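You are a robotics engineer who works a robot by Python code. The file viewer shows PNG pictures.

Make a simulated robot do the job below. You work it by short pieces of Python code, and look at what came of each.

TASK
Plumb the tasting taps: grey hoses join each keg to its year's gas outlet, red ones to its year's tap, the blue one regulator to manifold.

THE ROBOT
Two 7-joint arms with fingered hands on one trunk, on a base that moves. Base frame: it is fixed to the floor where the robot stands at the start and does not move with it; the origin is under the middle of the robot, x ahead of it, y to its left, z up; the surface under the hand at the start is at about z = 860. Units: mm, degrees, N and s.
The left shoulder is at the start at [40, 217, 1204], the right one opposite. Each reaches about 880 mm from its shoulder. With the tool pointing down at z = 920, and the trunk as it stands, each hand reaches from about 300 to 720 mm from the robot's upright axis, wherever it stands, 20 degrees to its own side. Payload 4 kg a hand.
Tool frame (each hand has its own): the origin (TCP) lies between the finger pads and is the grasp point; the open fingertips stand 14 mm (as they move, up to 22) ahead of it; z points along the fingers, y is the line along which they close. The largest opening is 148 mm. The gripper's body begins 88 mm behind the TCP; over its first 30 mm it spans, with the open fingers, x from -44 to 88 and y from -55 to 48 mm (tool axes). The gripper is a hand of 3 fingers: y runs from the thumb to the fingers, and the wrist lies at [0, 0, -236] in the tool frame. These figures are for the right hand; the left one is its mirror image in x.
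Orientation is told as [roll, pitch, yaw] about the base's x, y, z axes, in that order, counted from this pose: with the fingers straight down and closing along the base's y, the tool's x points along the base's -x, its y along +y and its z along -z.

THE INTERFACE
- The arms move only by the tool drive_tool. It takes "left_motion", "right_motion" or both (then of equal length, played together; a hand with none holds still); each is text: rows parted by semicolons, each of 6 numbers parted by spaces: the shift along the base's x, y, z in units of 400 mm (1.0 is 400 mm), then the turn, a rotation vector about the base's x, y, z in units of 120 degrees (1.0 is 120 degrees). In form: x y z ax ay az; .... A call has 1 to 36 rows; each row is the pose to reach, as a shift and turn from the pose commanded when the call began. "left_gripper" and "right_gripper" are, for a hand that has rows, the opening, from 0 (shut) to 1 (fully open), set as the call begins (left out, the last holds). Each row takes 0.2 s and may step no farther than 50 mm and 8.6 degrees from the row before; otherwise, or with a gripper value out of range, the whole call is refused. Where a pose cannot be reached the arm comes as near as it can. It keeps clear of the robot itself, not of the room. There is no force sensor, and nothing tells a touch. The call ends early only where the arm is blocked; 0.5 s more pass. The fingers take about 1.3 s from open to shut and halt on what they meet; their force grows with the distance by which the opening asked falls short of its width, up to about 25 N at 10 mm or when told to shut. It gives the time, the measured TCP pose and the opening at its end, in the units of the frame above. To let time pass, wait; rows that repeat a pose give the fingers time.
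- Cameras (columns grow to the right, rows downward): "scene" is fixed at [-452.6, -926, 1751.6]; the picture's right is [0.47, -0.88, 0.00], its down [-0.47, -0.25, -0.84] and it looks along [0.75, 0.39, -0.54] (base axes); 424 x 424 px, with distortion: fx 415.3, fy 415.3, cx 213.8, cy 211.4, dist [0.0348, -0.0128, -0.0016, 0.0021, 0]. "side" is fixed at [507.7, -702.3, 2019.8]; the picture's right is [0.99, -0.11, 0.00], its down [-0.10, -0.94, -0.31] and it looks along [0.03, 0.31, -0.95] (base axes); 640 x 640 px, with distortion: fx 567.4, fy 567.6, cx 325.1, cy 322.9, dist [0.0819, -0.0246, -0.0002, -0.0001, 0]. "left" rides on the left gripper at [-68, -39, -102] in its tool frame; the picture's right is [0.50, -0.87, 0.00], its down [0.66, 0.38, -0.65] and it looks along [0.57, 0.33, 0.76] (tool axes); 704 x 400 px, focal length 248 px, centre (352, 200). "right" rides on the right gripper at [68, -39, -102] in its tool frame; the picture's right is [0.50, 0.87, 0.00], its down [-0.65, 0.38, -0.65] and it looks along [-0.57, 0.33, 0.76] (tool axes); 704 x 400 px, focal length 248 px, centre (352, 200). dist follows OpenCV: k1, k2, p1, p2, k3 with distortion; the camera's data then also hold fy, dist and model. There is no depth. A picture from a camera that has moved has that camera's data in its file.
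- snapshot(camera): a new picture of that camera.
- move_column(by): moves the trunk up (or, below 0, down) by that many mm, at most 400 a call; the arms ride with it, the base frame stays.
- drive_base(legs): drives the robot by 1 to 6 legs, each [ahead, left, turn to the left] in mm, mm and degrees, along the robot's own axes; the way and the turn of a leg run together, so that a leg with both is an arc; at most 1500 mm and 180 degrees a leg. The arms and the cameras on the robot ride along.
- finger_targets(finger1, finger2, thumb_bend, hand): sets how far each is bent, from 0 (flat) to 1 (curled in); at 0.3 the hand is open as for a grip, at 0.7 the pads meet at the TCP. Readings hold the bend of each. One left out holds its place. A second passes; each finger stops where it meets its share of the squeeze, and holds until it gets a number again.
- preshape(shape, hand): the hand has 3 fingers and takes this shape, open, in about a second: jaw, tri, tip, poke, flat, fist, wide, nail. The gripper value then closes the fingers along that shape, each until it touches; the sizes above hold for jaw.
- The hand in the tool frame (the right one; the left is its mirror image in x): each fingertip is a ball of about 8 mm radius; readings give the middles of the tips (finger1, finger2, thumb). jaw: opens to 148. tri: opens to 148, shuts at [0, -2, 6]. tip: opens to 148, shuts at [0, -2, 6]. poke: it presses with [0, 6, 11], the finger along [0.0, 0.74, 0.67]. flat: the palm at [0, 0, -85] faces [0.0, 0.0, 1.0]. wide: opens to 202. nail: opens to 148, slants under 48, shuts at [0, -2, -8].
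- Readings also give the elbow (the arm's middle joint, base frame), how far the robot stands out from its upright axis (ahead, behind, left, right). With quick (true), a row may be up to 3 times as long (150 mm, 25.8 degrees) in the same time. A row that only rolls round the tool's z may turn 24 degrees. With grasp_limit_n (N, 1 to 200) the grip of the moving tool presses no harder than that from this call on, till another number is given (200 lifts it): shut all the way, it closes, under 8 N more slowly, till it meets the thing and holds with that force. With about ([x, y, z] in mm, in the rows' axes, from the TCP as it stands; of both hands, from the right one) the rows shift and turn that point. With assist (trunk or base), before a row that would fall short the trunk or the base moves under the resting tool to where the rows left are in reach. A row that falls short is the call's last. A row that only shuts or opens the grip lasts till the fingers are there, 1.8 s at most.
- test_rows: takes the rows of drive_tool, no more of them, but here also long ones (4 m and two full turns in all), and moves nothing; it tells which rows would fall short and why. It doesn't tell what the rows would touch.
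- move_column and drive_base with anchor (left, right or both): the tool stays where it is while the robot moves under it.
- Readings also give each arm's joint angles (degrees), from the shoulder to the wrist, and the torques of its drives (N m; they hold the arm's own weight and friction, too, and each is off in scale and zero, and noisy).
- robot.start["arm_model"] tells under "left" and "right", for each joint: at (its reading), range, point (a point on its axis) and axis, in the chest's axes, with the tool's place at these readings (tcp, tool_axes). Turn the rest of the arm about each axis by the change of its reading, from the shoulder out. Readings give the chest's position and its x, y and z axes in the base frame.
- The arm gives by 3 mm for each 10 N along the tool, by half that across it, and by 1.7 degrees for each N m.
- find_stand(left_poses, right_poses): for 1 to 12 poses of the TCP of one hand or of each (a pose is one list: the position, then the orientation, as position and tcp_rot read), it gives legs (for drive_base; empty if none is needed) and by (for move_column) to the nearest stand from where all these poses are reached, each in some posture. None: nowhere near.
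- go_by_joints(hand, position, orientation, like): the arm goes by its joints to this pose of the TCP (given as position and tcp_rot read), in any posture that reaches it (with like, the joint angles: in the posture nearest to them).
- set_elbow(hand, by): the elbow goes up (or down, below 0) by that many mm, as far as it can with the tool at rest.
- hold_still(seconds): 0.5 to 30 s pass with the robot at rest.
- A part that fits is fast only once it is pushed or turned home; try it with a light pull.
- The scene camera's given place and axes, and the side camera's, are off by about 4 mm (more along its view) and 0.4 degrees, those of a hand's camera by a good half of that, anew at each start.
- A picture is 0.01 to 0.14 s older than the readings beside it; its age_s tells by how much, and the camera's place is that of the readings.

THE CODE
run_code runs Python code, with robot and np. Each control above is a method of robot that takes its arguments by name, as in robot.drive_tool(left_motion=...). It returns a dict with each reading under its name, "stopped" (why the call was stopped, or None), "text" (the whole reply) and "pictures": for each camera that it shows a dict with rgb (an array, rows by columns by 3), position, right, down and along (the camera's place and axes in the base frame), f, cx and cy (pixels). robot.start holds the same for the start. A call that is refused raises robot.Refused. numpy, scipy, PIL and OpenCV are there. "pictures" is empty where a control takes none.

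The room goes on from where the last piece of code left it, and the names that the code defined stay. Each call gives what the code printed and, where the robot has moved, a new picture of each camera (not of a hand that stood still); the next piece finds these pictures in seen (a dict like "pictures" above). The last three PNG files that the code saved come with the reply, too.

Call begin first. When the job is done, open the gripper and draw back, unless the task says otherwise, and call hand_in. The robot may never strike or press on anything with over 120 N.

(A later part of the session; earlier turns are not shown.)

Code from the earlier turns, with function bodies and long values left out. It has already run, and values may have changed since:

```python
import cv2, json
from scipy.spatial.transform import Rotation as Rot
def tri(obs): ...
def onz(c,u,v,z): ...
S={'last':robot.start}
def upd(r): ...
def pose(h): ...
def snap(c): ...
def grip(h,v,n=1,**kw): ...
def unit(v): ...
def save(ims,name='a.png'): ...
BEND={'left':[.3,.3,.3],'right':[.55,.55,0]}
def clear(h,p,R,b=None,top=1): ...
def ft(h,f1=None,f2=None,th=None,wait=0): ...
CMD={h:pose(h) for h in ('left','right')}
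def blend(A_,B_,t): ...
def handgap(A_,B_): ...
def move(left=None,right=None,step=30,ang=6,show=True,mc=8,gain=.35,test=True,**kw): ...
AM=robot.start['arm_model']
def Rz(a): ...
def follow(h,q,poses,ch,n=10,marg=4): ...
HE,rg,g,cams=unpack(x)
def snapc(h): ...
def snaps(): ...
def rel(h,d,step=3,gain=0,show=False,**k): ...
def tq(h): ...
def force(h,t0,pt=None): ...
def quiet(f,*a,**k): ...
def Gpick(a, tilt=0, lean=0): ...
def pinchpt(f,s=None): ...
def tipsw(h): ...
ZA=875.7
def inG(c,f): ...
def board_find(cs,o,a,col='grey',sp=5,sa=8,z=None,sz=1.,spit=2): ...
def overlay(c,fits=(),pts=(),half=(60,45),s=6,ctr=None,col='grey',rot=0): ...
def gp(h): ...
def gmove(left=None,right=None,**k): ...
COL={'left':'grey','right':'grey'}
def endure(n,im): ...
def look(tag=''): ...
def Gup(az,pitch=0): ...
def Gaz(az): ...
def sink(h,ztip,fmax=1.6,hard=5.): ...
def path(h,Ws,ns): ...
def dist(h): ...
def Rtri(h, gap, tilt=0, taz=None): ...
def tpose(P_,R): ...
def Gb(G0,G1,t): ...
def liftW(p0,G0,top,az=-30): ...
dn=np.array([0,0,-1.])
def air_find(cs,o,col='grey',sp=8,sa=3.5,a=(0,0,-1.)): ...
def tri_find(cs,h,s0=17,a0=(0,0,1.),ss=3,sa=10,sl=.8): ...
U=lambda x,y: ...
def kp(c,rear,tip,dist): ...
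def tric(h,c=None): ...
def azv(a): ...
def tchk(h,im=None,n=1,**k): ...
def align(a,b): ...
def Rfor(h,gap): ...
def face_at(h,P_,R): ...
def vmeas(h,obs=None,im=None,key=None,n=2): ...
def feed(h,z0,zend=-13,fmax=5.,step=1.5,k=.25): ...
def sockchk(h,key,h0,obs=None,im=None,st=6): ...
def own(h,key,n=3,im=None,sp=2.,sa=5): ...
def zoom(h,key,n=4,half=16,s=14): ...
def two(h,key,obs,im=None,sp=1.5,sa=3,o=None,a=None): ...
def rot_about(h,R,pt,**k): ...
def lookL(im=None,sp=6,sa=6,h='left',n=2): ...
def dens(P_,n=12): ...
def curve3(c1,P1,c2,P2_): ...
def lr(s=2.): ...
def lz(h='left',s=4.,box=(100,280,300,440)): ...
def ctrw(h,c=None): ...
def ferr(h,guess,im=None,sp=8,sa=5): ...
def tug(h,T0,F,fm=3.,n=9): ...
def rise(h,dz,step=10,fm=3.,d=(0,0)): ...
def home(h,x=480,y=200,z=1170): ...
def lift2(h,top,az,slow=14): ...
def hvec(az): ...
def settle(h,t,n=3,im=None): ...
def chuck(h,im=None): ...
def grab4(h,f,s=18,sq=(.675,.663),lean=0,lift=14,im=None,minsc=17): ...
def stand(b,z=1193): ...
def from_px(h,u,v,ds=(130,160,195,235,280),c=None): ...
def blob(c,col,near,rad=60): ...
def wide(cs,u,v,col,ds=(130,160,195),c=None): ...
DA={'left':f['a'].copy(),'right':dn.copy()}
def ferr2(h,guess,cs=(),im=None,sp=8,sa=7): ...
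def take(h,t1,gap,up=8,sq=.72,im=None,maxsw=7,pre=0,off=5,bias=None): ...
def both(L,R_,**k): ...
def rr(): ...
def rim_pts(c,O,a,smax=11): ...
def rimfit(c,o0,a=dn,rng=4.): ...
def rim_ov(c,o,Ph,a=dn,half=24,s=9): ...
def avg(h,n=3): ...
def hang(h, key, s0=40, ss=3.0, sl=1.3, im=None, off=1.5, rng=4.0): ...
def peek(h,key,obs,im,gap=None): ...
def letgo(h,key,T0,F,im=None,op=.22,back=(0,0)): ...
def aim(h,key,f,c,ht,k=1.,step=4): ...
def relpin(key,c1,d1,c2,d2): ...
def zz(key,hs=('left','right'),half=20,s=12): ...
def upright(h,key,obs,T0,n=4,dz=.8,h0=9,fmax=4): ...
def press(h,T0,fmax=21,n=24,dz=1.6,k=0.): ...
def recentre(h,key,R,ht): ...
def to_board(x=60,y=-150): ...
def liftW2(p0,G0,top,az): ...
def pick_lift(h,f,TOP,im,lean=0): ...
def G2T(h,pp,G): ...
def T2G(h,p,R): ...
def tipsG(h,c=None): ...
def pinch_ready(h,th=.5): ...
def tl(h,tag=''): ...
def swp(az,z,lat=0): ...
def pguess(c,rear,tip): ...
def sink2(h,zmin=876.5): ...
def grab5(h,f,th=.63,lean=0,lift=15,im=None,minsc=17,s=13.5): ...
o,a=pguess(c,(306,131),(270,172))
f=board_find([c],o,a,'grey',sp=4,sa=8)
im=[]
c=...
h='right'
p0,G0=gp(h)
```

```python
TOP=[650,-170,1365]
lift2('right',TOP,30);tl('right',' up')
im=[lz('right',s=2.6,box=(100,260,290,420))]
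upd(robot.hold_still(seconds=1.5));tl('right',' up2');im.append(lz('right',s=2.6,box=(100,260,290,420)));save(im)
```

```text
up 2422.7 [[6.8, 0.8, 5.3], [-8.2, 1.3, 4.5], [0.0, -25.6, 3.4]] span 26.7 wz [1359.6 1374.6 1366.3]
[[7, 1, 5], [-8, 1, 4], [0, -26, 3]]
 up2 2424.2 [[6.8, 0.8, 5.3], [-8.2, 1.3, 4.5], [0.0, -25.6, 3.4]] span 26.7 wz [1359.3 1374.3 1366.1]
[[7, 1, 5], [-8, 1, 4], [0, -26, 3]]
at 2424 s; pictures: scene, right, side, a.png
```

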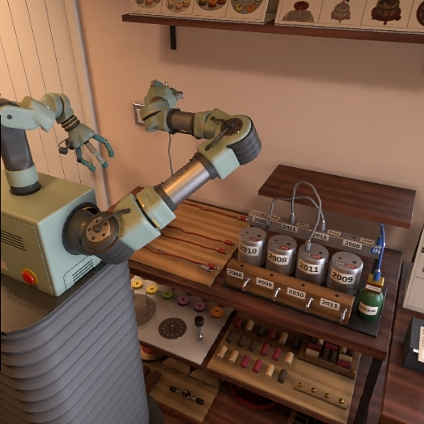

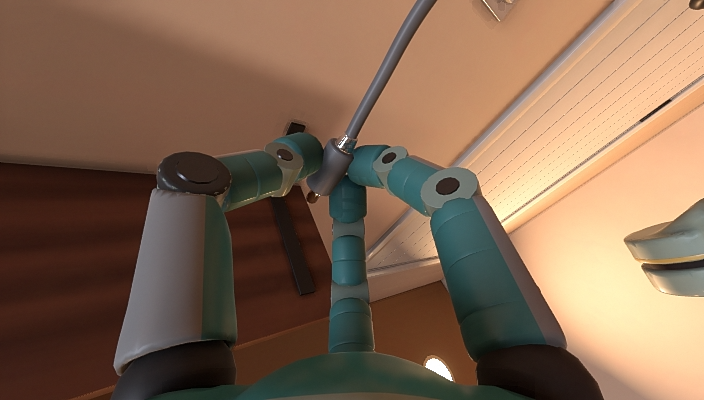

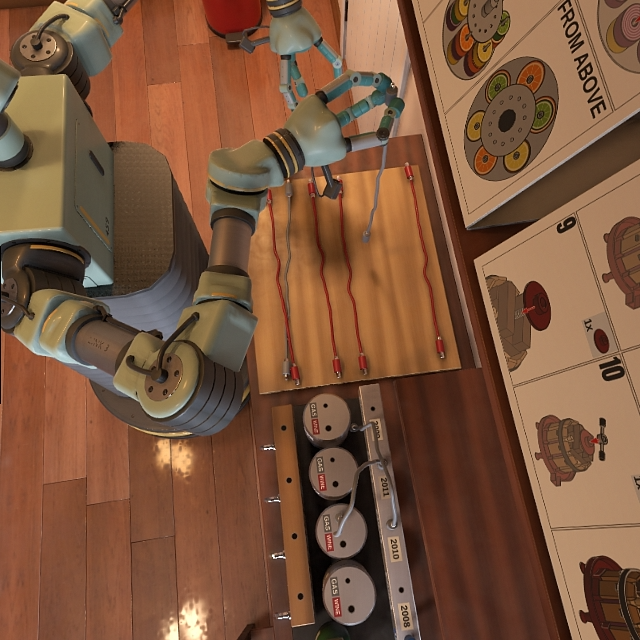

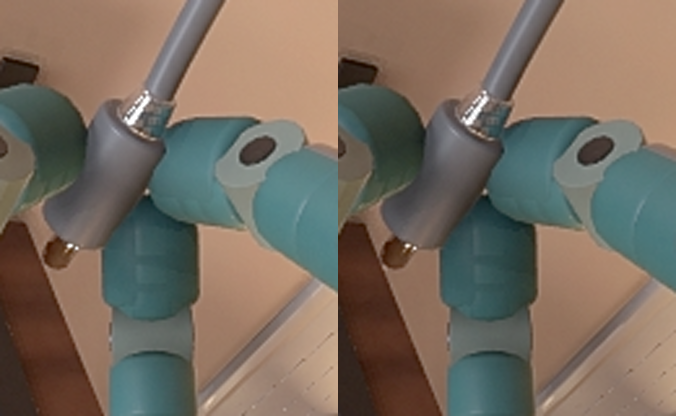

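```python
im=[];COL['left']='grey';DA['left']=dn.copy();gap=-65
tg=np.array(TOP)+[12,-18,-397]
print(BEND,clear('left',*tpose(tg-hvec(gap)*40+[0,0,8],Rtri('left',gap,32))))
move(left=tpose(tg-hvec(gap)*45+[0,0,8],Rtri('left',gap,32)),step=25,show=False,mc=3)
t1,f,c=ferr2('left',tg,im=im,sp=11,sa=5);im.append(overlay(c,pts=[tg],half=(110,100),s=2,ctr=(352,170)));save(im)
```

```text
{'left': [0.51, 0.51, 0.51], 'right': [0.705, 0.705, 0.63]} (78.2, 'table', 'f3_2')
  top [ 663.2 -171.   964.5] tool [ 7.8 19.2 31.1] a [-0.05  0.02 -1.  ] sc 27 t 2428.6
at 2429 s; pictures: scene, right, left, side, a.png
```

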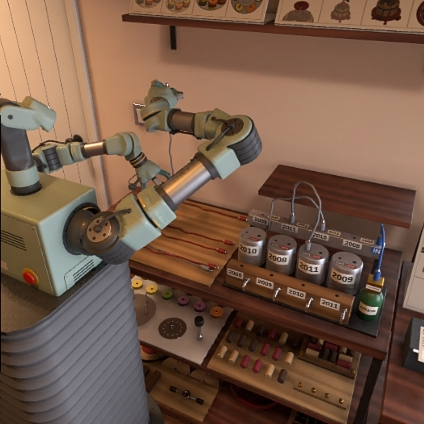

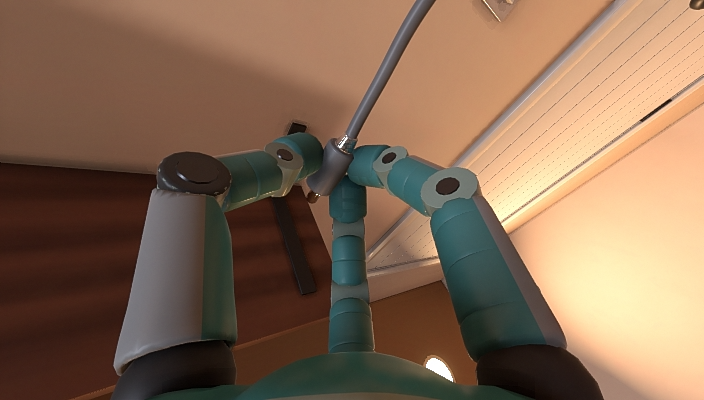

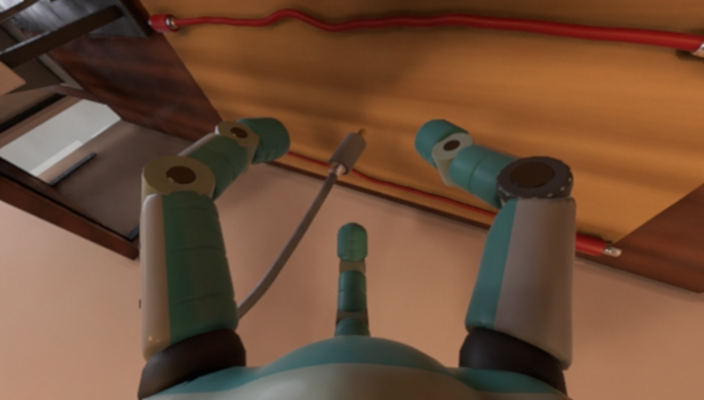

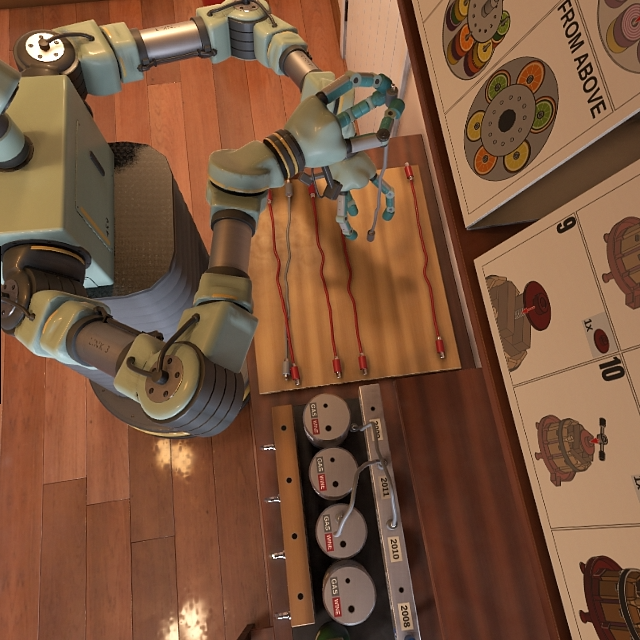

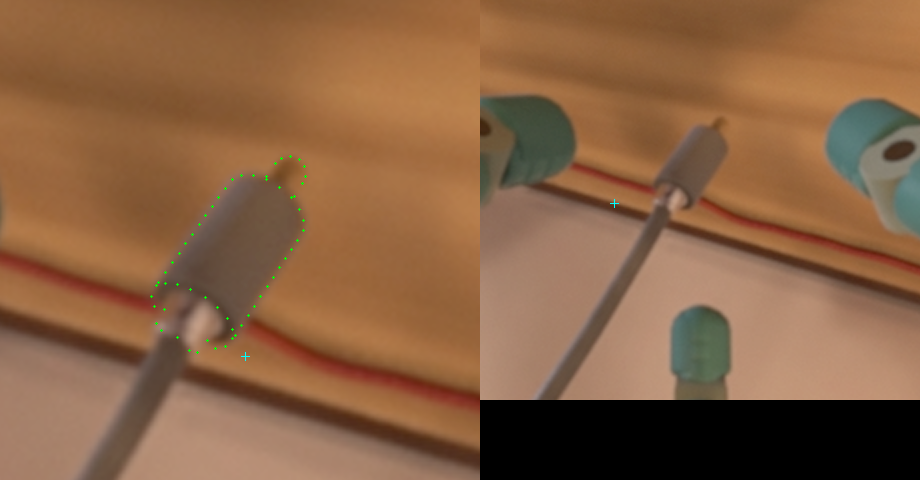

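```python
im=[];t1,sw=settle('left',t1,2);print(sw)
ok=take('left',t1,gap,up=8,off=6,im=im);print(ok);save(im) if im else None
```

```text
top [ 664.8 -172.3  963.3] tool [ 8.7 20.1 33.1] a [-0.07  0.03 -1.  ] sc 28 t 2428.6
  top [ 665.7 -172.4  962.6] tool [ 9.4 20.5 33.7] a [-0.07  0.02 -1.  ] sc 28 t 2429.1
[0.87 0.12 0.69]
  top [ 664.8 -170.7  962.4] tool [ 4.5 -4.  12.3] a [-0.05  0.01 -1.  ] sc 29 t 2430.1
  top [ 665.1 -171.1  962.3] tool [ 4.3 -3.5 13. ] a [-0.06  0.02 -1.  ] sc 29 t 2430.6
  top [ 664.1 -171.   962.6] tool [ 3.4 -3.7 12.5] a [-0.03  0.02 -1.  ] sc 29 t 2431.1
  swing [1.1 0.4 0.3]
  trim [-5.1  1.7  0.2]
[[-10, 7, 6], [27, 16, 6], [0, -12, 6]]
  chuck r [ 6.6 13.3  7.4]
[[-6, 2, 4], [12, 6, 7], [0, -7, 6]]
True
at 2434 s; pictures: scene, left, side, a.png
```

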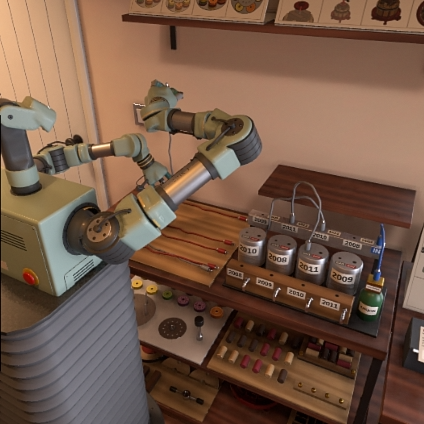

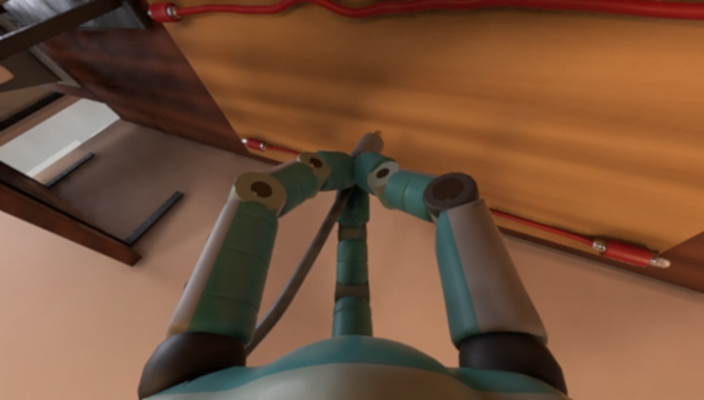

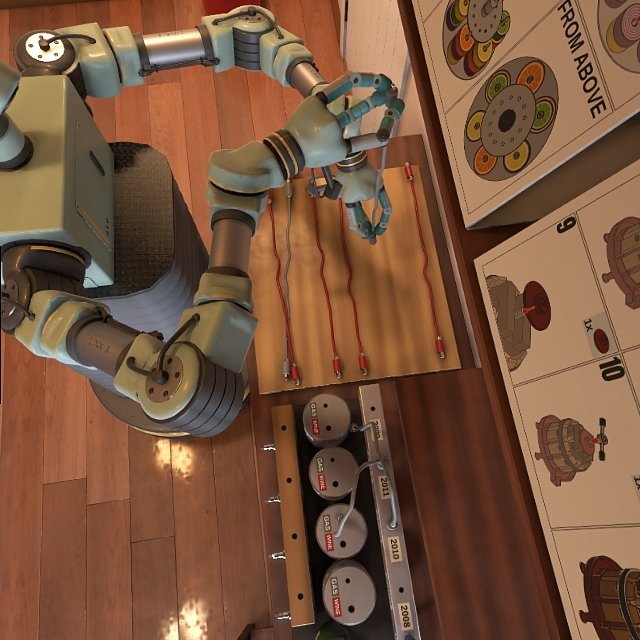

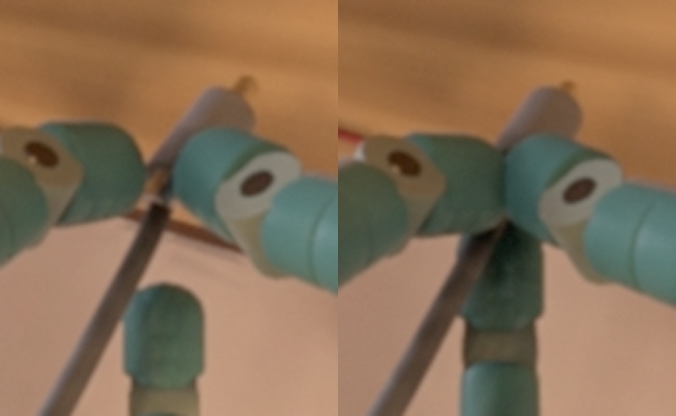

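```python
print(S['last']['left_fingertips']);ft('left',.72,.72,.715);print(S['last']['left_fingertips']);rr()
print([k for k in S['last'].keys()]);print(S['last']['text'][:1500])
save([lz('left',s=3.5,box=(100,260,290,420))])
```

```text
[[-6.2, 2.2, 4.0], [11.6, 6.5, 7.1], [0.1, -7.4, 5.6]]
[[-6.2, 2.2, 4.0], [11.6, 6.5, 7.1], [0.1, -7.4, 5.6]]
  left [ 656. -169.  970.] r [ 6.6 13.3  7.4] [78, 22, -74, 89, 102, -82, 23]
  right [ 644. -161. 1366.] r [ 6.8  8.3 25.6] [126, 36, -101, 122, 43, -61, 23]
['stopped', 'text', 't', 'left_position', 'left_tcp_rot', 'left_finger_gap', 'left_shape', 'left_bend', 'left_fingertips', 'left_joint angles', 'left_joint torques', 'left_elbow', 'right_position', 'right_tcp_rot', 'right_finger_gap', 'right_shape', 'right_bend', 'right_fingertips', 'right_joint angles', 'right_joint torques', 'right_elbow', 'trunk travel left (down, up)', 'robot x, y, heading', 'stands out', 'chest position', 'chest axes', 'pictures']
t: 2435.2
left_position: [654.6, -166.3, 975.2]
left_tcp_rot: [32.0, 0.2, -155.0]
left_finger_gap: 0.1
left_shape: fingers
left_bend: [0.71, 0.67, 0.69]
left_fingertips: [[-6.2, 2.2, 4.0], [11.6, 6.5, 7.1], [0.1, -7.4, 5.6]]
left_joint angles: [77.6, 21.7, -73.7, 89.4, 101.5, -81.9, 22.8]
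left_joint torques: [16.44, 0.0, 5.86, 0.71, 0.06, 0.1, -0.01]
left_elbow: [449.4, 180.3, 1133.2]
right_position: [639.2, -164.5, 1365.6]
right_tcp_rot: [88.1, -89.6, -58.1]
right_finger_gap: 12.4
right_shape: fingers
right_bend: [0.71, 0.71, 0.59]
right_fingertips: [[6.8, 0.8, 5.3], [-8.2, 1.3, 4.5], [0.0, -25.6, 3.4]]
right_joint angles: [126.4, 36.4, -100.8, 122.3, 42.7, -60.8, 23.2]
right_joint torques: [14.71, -1.9, 6.67, -3.71, -0.76, -0.43, -0.08]
right_elbow: [365.4, -554.8, 1375.9]
trunk travel left (down, up): [-368.0, 137.0]
robot x, y, heading: [69.0, -144.8, 0.4]
stands out: [632.0, 276.0, 397.0, 478.0]
chest position: [74.4, -146.2, 1196.5]
chest axes: [[1.0, 0.0044, -0.0048], [-0.0044, 1.0, 0.0004], [0.0048, -0.0004, 1.0]]
[[-6, 2, 4], [12, 6, 7], [0, -7, 6]]
at 2435 s; pictures: scene, side, a.png
```

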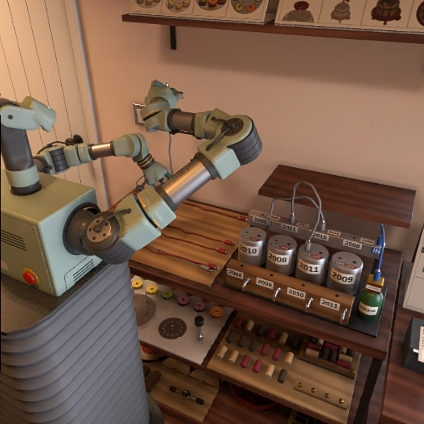

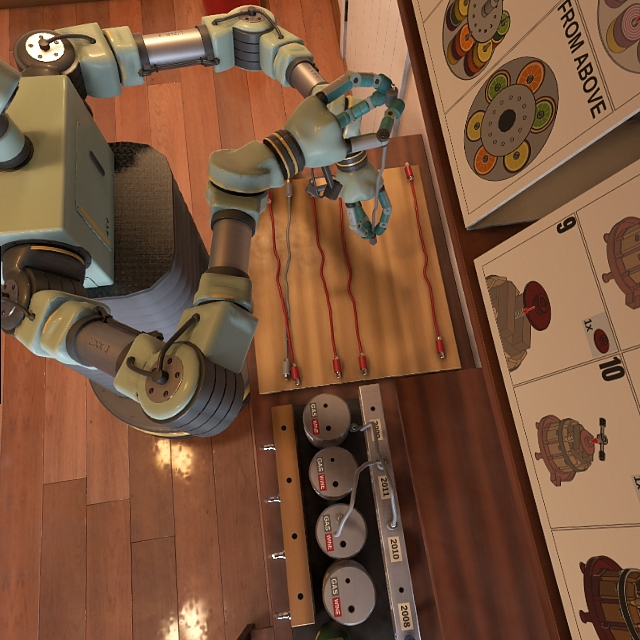

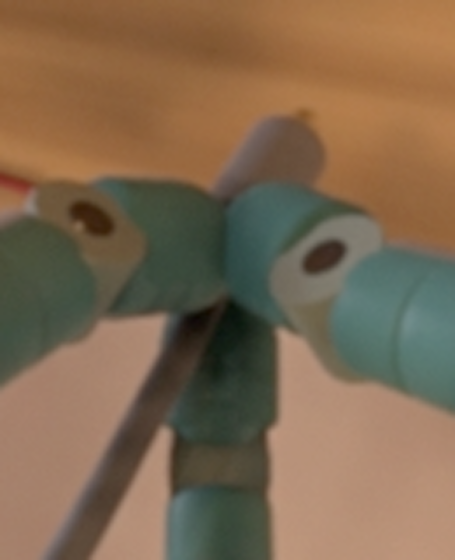

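```python
ft('left',.685,.72,.68);print(S['last']['left_fingertips'],S['last']['left_bend'])
ft('left',.72,.72,.715);print(S['last']['left_fingertips'],S['last']['left_bend']);rr()
BEND['left']=[.68]*3
save([lz('left',s=3.5,box=(100,260,290,420))])
```

```text
[[-12.2, 3.7, 5.2], [8.0, 4.9, 5.3], [0.6, -12.1, 5.8]] [0.68, 0.7, 0.68]
[[-9.2, 5.2, 6.3], [8.3, 4.6, 4.7], [0.4, -7.7, 3.2]] [0.68, 0.7, 0.68]
  left [ 656. -169.  970.] r [10.6  9.5  7.7] [78, 22, -74, 89, 102, -82, 23]
  right [ 644. -161. 1366.] r [ 6.8  8.3 25.6] [126, 36, -101, 122, 43, -61, 23]
[[-9, 5, 6], [8, 5, 5], [0, -8, 3]]
at 2438 s; pictures: scene, side, a.png
```

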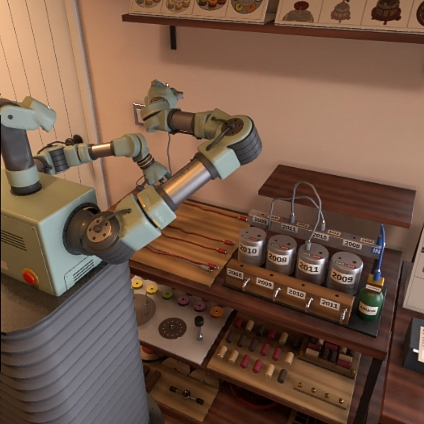

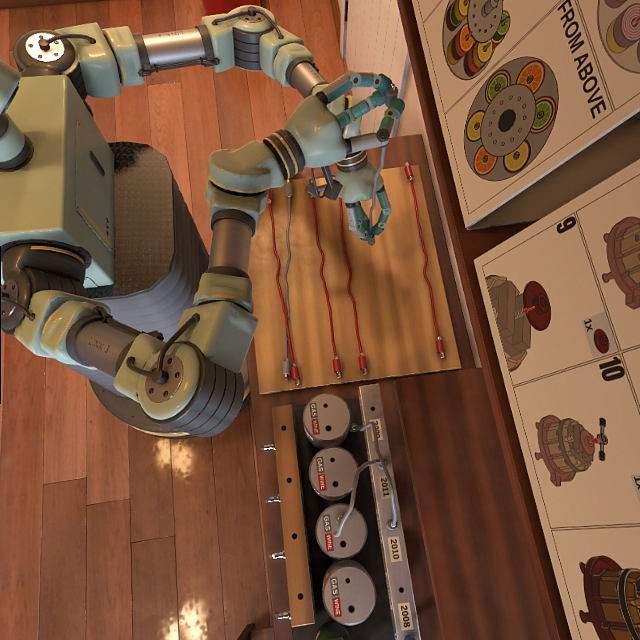

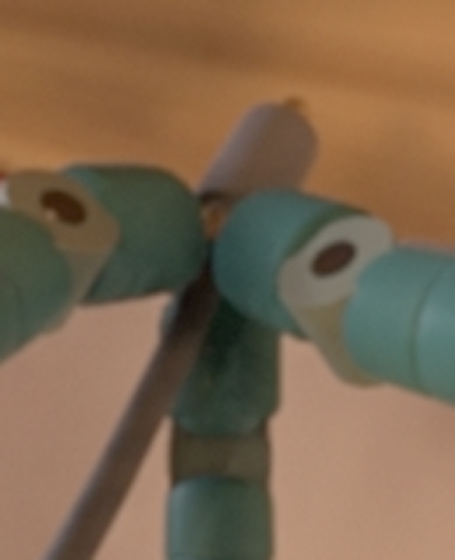

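```python
def take(h,t1,gap,up=8,sq=.72,im=None,maxsw=7,pre=0,off=5,bias=None):
    sg=-1 if h=='right' else 1;R=CMD[h][1];e2=R@np.array([.866*sg,.5,0]);bias={'left':.025,'right':0.}[h] if bias is None else bias
    rel(h,t1-DA[h]*up-e2*off-hvec(gap)*pre-ctrw(h),step=12,gain=.3)
    t,sw=settle(h,t1,3);print('  swing',sw.round(1))
    if sw[:2].max()>maxsw: print('  too much swing');return False
    p,R=pose(h);t=t+(p+R@HE[h][0]-t)*bias
    d=t-DA[h]*up-e2*off-ctrw(h);print('  trim',d.round(1));quiet(rel,h,d,step=4)
    ft(h,.68,.58,.675)
    if im is not None: im.append(lz(h,s=2.6,box=(100,260,290,420)))
    ft(h,.685,sq,.68);ft(h,sq,sq,sq-.005)
    t=np.array(S['last'][h+'_fingertips']);print('  chuck r',np.hypot(t[:,0],t[:,1]).round(1))
    if im is not None: im.append(lz(h,s=2.6,box=(100,260,290,420)))
    BEND[h]=[.68]*3;return True
print(AM['right']['range'])
L=tpose([590,-40,1210],Rtri('left',-65,32))
for roll in (0,40,70,90):
    Rr=G2T('right',[640,-290,1240],Gup(30)@Rz(roll))
    q,e=follow('right',S['last']['right_joint angles'],[Rr],None);print(roll,np.round(q),round(e,1),min(handgap(blend(CMD['left'],L,t),blend(CMD['right'],Rr,t)) for t in np.linspace(0,1,10)))
print(follow('left',S['last']['left_joint angles'],[L],None))
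```

```text
[[-66.0, 170.0], [-23.0, 147.0], [-147.0, 147.0], [2.0, 144.0], [-164.0, 164.0], [-164.0, 164.0], [-172.0, 172.0]]
0 [ 109.   59. -104.  133.   16.  -50.   21.] 0.0 107.53310252256591
40 [100.  60. -92. 133.  24. -50.  51.] 0.0 107.45381862417307
70 [ 94.  60. -83. 132.  28. -50.  74.] 0.0 107.64387784855955
90 [ 89.  60. -77. 132.  31. -50.  89.] 0.0 107.79741899390172
(array([ 104.75,   38.73,  -70.66,   96.03,  138.82, -102.06,   29.76]), np.float64(0.007526084472621769))
at 2438 s; pictures: none, as the robot has not moved
```

```python
Rr=G2T('right',[650,-300,1250],Gup(30)@Rz(70))
both(L,Rr,step=16,ang=5,mc=None);rr();tl('right')
```

```text
left [ 589.  -40. 1212.] r [11.5  9.8  7.4] [105, 39, -70, 97, 139, -102, 30]
  right [ 648. -297. 1261.] r [ 6.2  7.8 25.6] [95, 61, -82, 131, 30, -48, 72]
 2442.7 [[6.1, 1.2, 4.9], [-7.7, -1.4, 4.4], [0.0, -25.6, 3.4]] span 25.5 wz [1260.  1262.3 1236.9]
at 2443 s; pictures: scene, right, left, side
```

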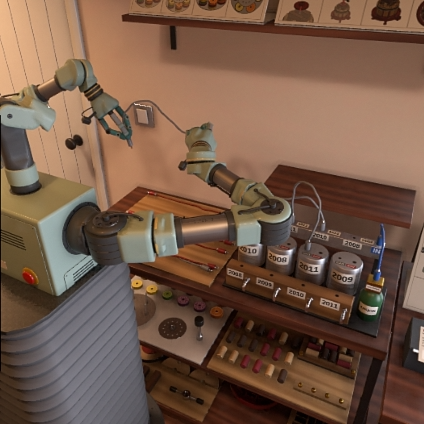

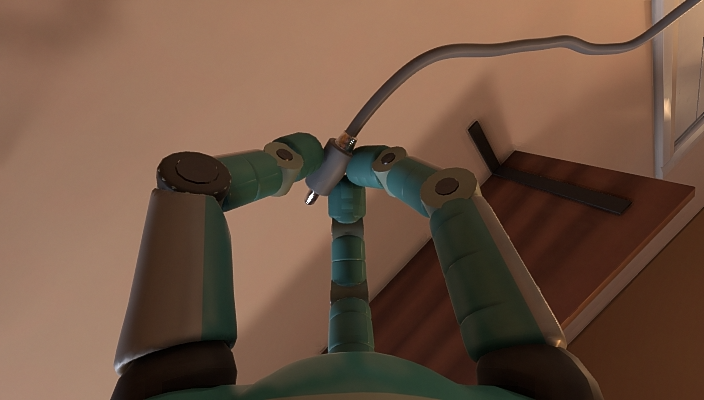

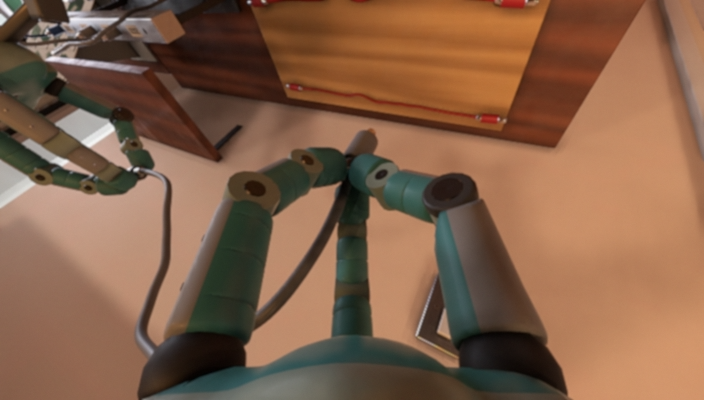

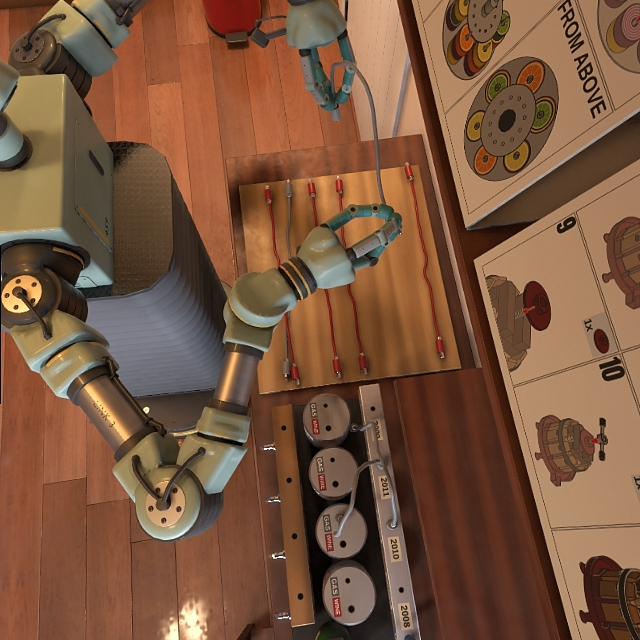

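```python
for roll in (120,150):
  for pp in ([655,-215,1090],):
    Rr=G2T('right',pp,Gup(30)@Rz(roll))
    q,e=follow('right',S['last']['right_joint angles'],[Rr],None);print(roll,np.round(q),round(e,1),min(handgap(CMD['left'],blend(CMD['right'],Rr,t)) for t in np.linspace(0,1,10)),clear('right',*Rr))
Rr=G2T('right',[655,-215,1090],Gup(30)@Rz(140))
move(right=Rr,step=14,ang=5,show=False);rr()
```

```text
120 [ 56.  45. -67. 126.   5. -54. 117.] 0.0 173.87509952216607 (134.5, 'keg', 'wrist')
150 [ 48.  42. -57. 126.  10. -51. 137.] 0.0 164.5080897601244 (129.1, 'keg', 'wrist')
  left [ 589.  -40. 1212.] r [12.4 10.5  7.4] [105, 39, -70, 97, 140, -102, 30]
  right [ 660. -221. 1096.] r [ 6.2  7.8 25.6] [51, 43, -60, 127, 8, -53, 130]
at 2450 s; pictures: scene, right, side
```

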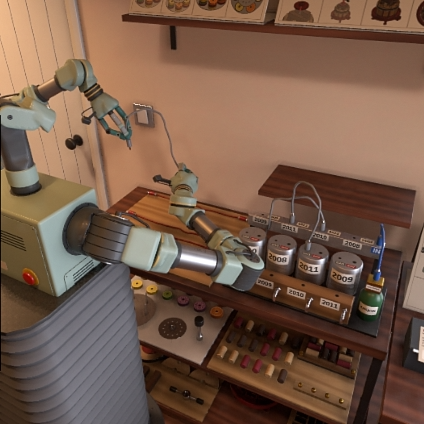

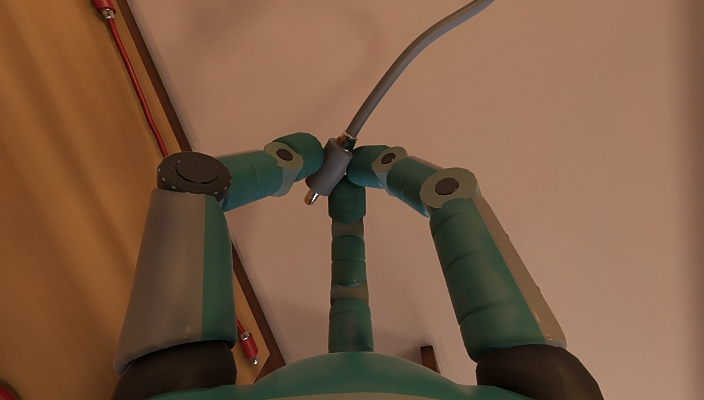

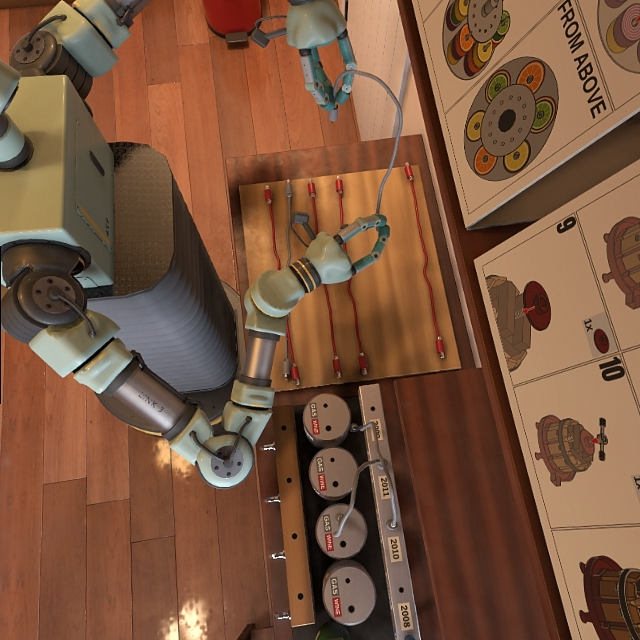

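```python
print(S['last']['left_fingertips'],S['last']['left_bend']);im=[lz('left',s=3.5,box=(100,260,290,420))]
ft('left',.73,.73,.70);print(S['last']['left_fingertips'],S['last']['left_bend']);BEND['left']=[.68]*3
im.append(lz('left',s=3.5,box=(100,260,290,420)));save(im)
```

```text
[[-11.0, 5.7, 7.4], [8.9, 5.5, 6.3], [0.3, -7.4, 5.8]] [0.68, 0.69, 0.7]
[[-11, 6, 7], [9, 6, 6], [0, -7, 6]]
[[-10.6, 5.1, 5.9], [9.8, 3.2, 4.9], [0.0, -9.5, 7.0]] [0.68, 0.7, 0.7]
[[-11, 5, 6], [10, 3, 5], [0, -10, 7]]
at 2452 s; pictures: scene, side, a.png
```

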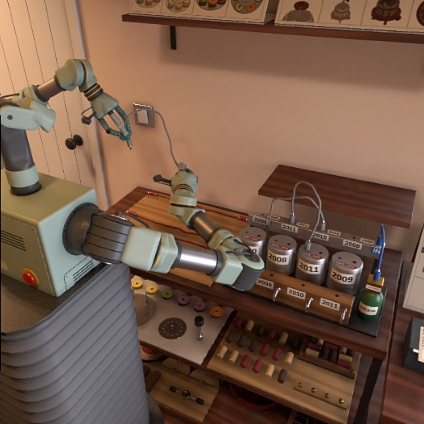

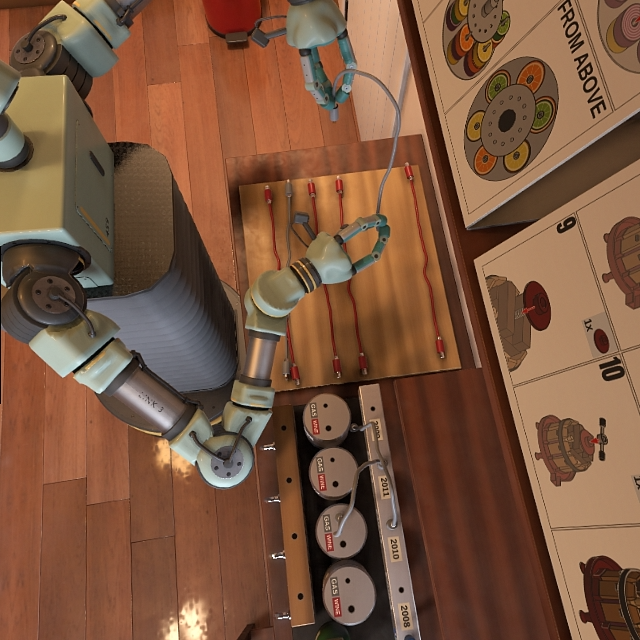

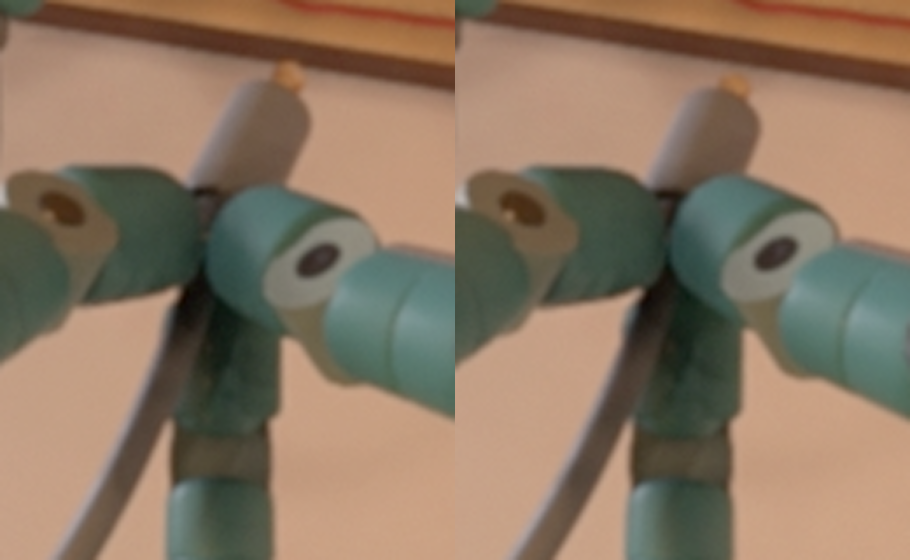

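```python
ft('right',.5,.5,.45);BEND['right']=[.5,.5,.45]
p,R=CMD['right'];quiet(rel,'right',-R[:,2]*70,step=12);rr();upd(robot.hold_still(seconds=1.5))
```

```text
left [ 589.  -40. 1212.] r [10.6  9.6 12.4] [105, 39, -70, 97, 140, -102, 30]
  right [ 599. -256. 1096.] r [44.7 45.4 54.2] [44, 52, -57, 139, 7, -56, 134]
at 2456 s; pictures: scene, right, side
```

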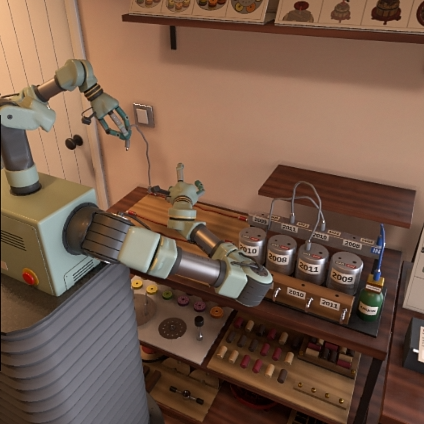

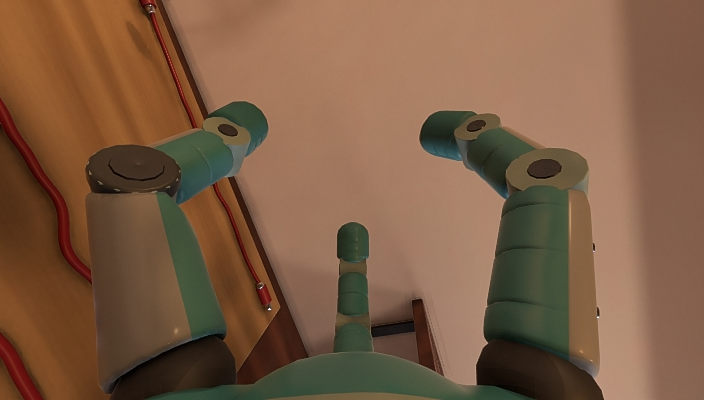

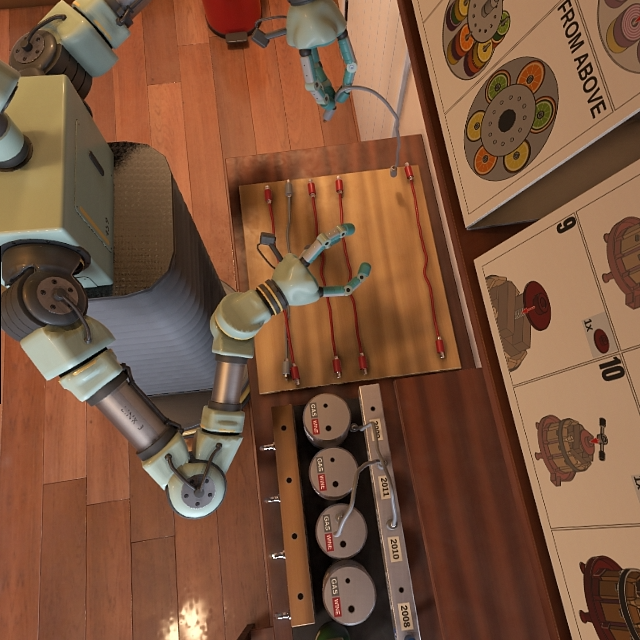

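```python
cs_=snaps();csc=snap('scene');cl=snapc('left');rr();print(S['last']['left_fingertips'])
def crop2(c,u,v,h=40,s=6):
    x=c['rgb'][max(0,v-h):v+h,max(0,u-h):u+h];return cv2.resize(x,None,fx=s,fy=s,interpolation=cv2.INTER_CUBIC)
save([crop2(cs_,380,140,60,4),crop2(csc,140,160,50,5)],'a.png');save([cl['rgb']],'b.png')
print(tri([(cs_,393,172),(csc,150,191)]))
```

```text
left [ 589.  -40. 1212.] r [11.4  9.9  6.6] [105, 39, -70, 97, 139, -102, 30]
  right [ 598. -256. 1096.] r [44.7 45.4 54.2] [44, 52, -57, 139, 6, -56, 134]
[[-10.0, 5.4, 5.8], [9.5, 2.9, 4.3], [0.1, -6.6, 5.1]]
(array([734.73,   2.69, 908.23]), array([3.78, 3.78]))
at 2460 s; pictures: a.png, b.png
```

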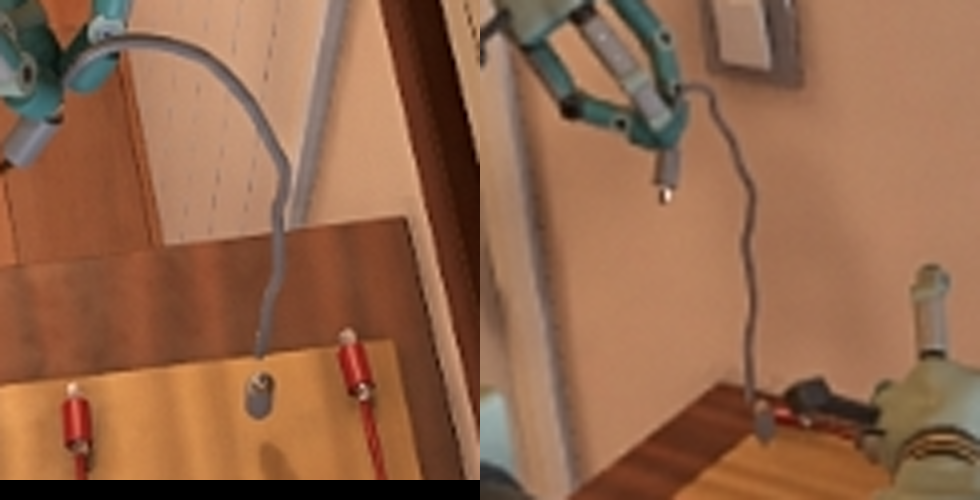

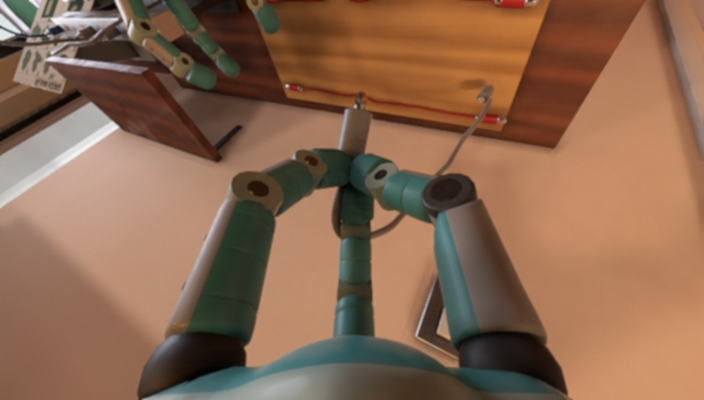

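```python
upd(robot.hold_still(seconds=3))
move(left=tpose([560,-80,1260],Rtri('left',-95,32)),step=6,ang=2,show=False)
upd(robot.hold_still(seconds=5));rr()
ims=[]
for i in range(3):
    cs_=snaps();ims.append(crop2(cs_,350,170,80,2));upd(robot.hold_still(seconds=.5))
save(ims)
```

```text
left [ 560.  -80. 1260.] r [ 9.8 10.2  8.2] [108, 30, -68, 81, 161, -118, 10]
  right [ 598. -256. 1096.] r [44.7 45.4 54.2] [44, 52, -57, 139, 6, -56, 134]
at 2477 s; pictures: scene, left, side, a.png
```

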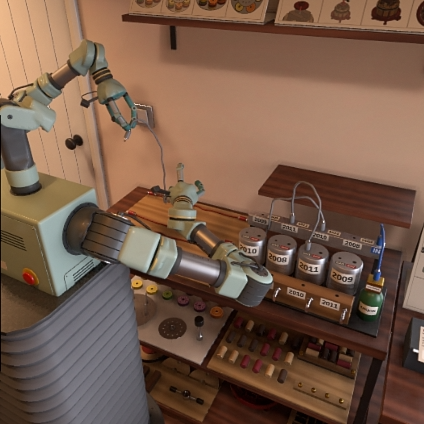

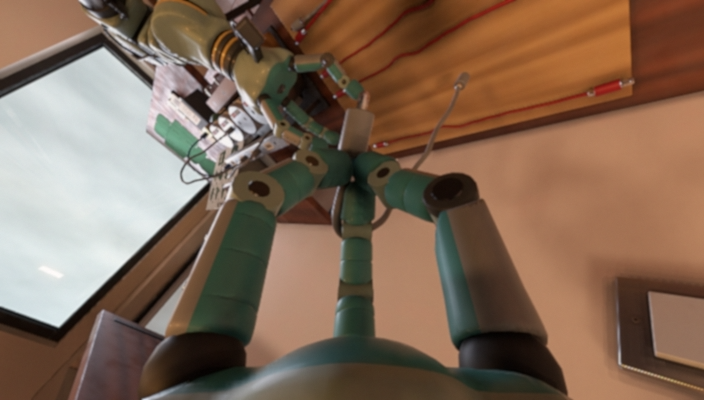

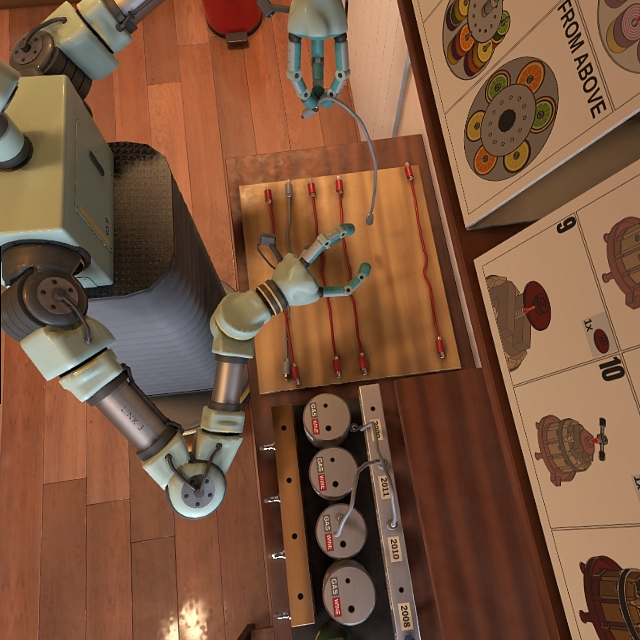

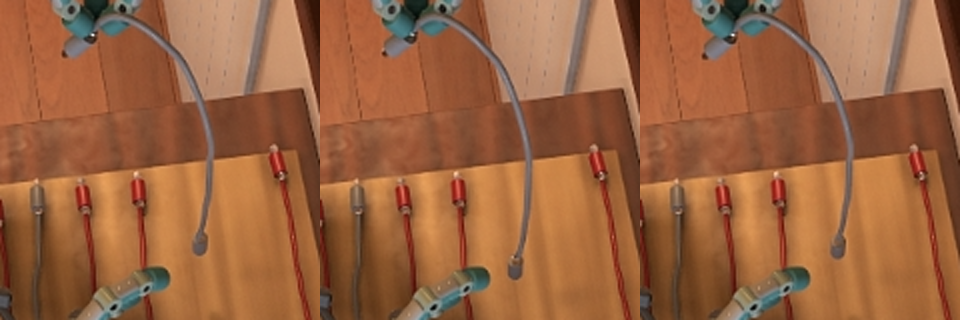

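```python
t,e=tri([(seen['side'] if False else snaps(),369,221),(snapc('left'),463,80)]);print(t,e)
tg=t+[0,0,20];gap=65;h='right';COL[h]='grey';DA[h]=dn.copy()
P1=tpose(tg-hvec(gap)*65+[0,0,8],Rtri(h,gap,32))
print(follow(h,S['last'][h+'_joint angles'],[P1],None),clear(h,*P1),np.degrees(Rot.from_matrix(P1[1]@CMD[h][1].T).magnitude()))
print([round(handgap(CMD['left'],blend(CMD[h],P1,t))) for t in np.linspace(0,1,6)])
```

```text
[ 659.88 -129.7   946.9 ] [0.39 0.39]
(array([ 107.7 ,   29.73, -120.78,   98.14,  116.69,  -40.54,    5.3 ]), np.float64(0.36622293792015786)) (71.1, 'table', 'f3_2') 92.02615068618074
[186, 181, 185, 190, 202, 167]
at 2480 s; pictures: none, as the robot has not moved
```

```python
grip(h,.5);BEND[h]=[.51]*3
quiet(rel,'left',[0,0,15],step=3)
tg=tg+[0,0,15];P1=tpose(tg-hvec(gap)*65+[0,0,8],Rtri(h,gap,32))
move(right=P1,step=20,ang=6,show=False,mc=3);upd(robot.hold_still(seconds=4))
im=[];t1,f,c=ferr2(h,tg,im=im,sp=12,sa=5);im.append(overlay(c,pts=[tg],half=(110,100),s=2,ctr=(352,170)));save(im)
t1,sw=settle(h,t1,3);print(sw)
```

```text
top [ 664.2 -115.   980.6] tool [ 3.1 62.8 55.7] a [ 0.06  0.01 -1.  ] sc 31 t 2493.6
  top [ 663.8 -121.2  978. ] tool [ 0.9 56.5 54.8] a [ 0.02 -0.05 -1.  ] sc 30 t 2493.6
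  top [ 663.8 -117.9  980.5] tool [ 2.3 60.4 54.3] a [ 0.06 -0.01 -1.  ] sc 32 t 2495.9
  top [ 661.  -122.3  980.4] tool [ 3.  56.  51.6] a [ 0.05 -0.03 -1.  ] sc 32 t 2497.8
[2.83 4.38 2.5 ]
at 2498 s; pictures: scene, right, left, side, a.png
```

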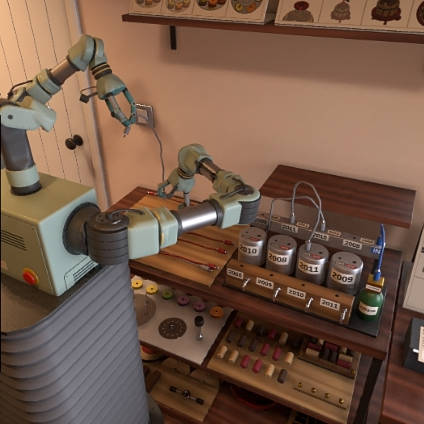

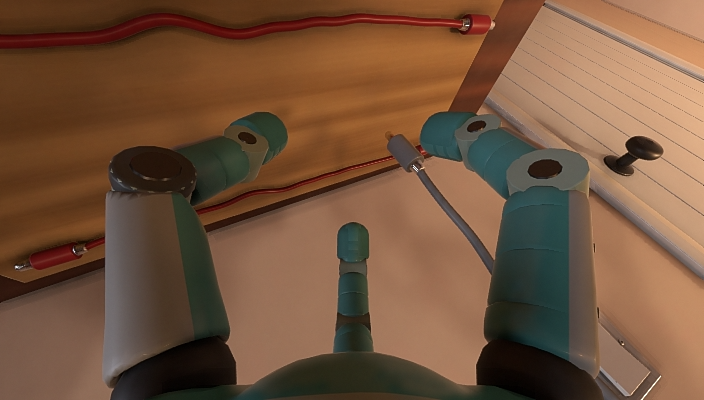

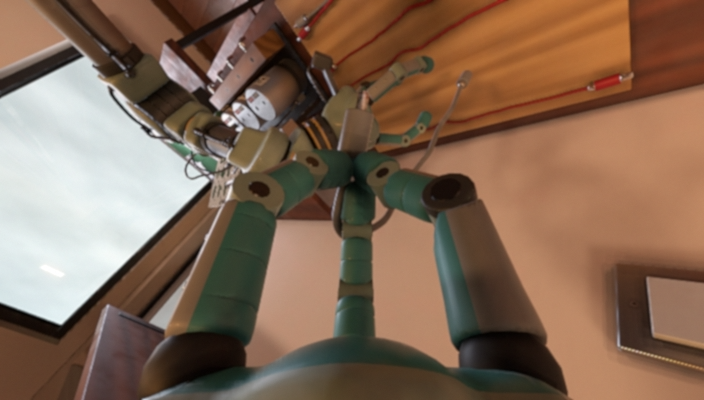

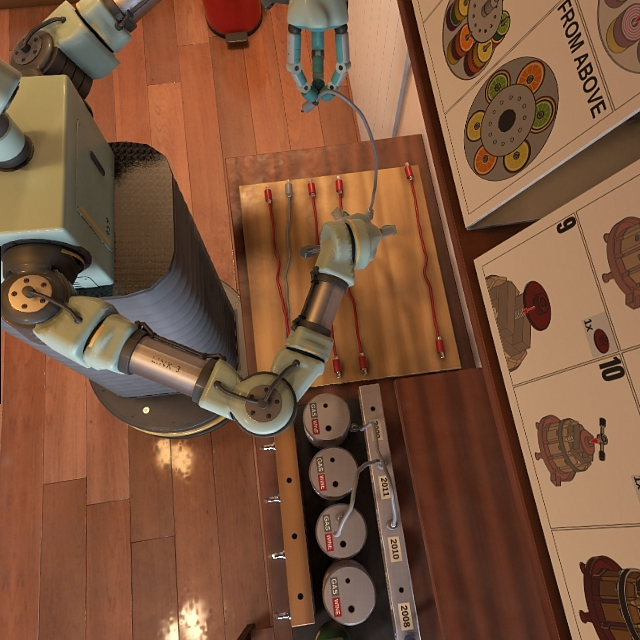

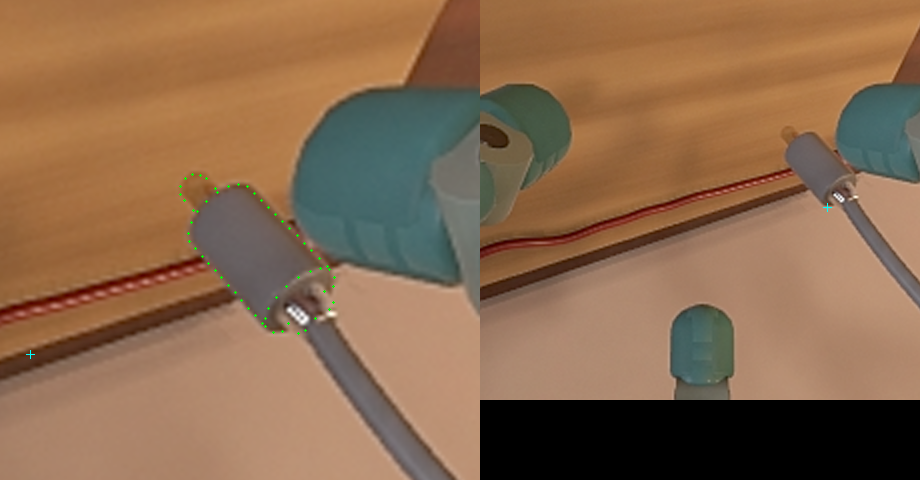

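```python
upd(robot.hold_still(seconds=3));im=[];ok=take('right',t1,65,up=8,off=6,im=im);print(ok);rr();save(im) if im else None
```

```text
top [ 662.6 -121.8  981. ] tool [-7.9 -1.6 11.2] a [ 0.03 -0.01 -1.  ] sc 33 t 2502.7
  top [ 661.4 -123.1  981.9] tool [-7.  -3.6  8.6] a [ 0.05  0.01 -1.  ] sc 32 t 2503.7
  top [ 657.2 -127.9  983.8] tool [-5.3 -7.8  3.8] a [ 0.05  0.02 -1.  ] sc 33 t 2504.3
  swing [5.4 6.1 2.8]
  trim [-1.5 -6.6  2.5]
[[12, 6, 6], [-28, 16, 6], [0, -14, 6]]
  chuck r [11.4  8.9 10.4]
[[10, 5, 6], [-8, 4, 5], [0, -10, 7]]
True
  left [ 560.  -79. 1276.] r [ 8.8 10.2  8.2] [110, 29, -68, 78, 163, -120, 10]
  right [ 653. -126.  989.] r [11.4  8.9 10.4] [85, 24, -82, 91, 105, -75, 22]
at 2509 s; pictures: scene, right, side, a.png
```

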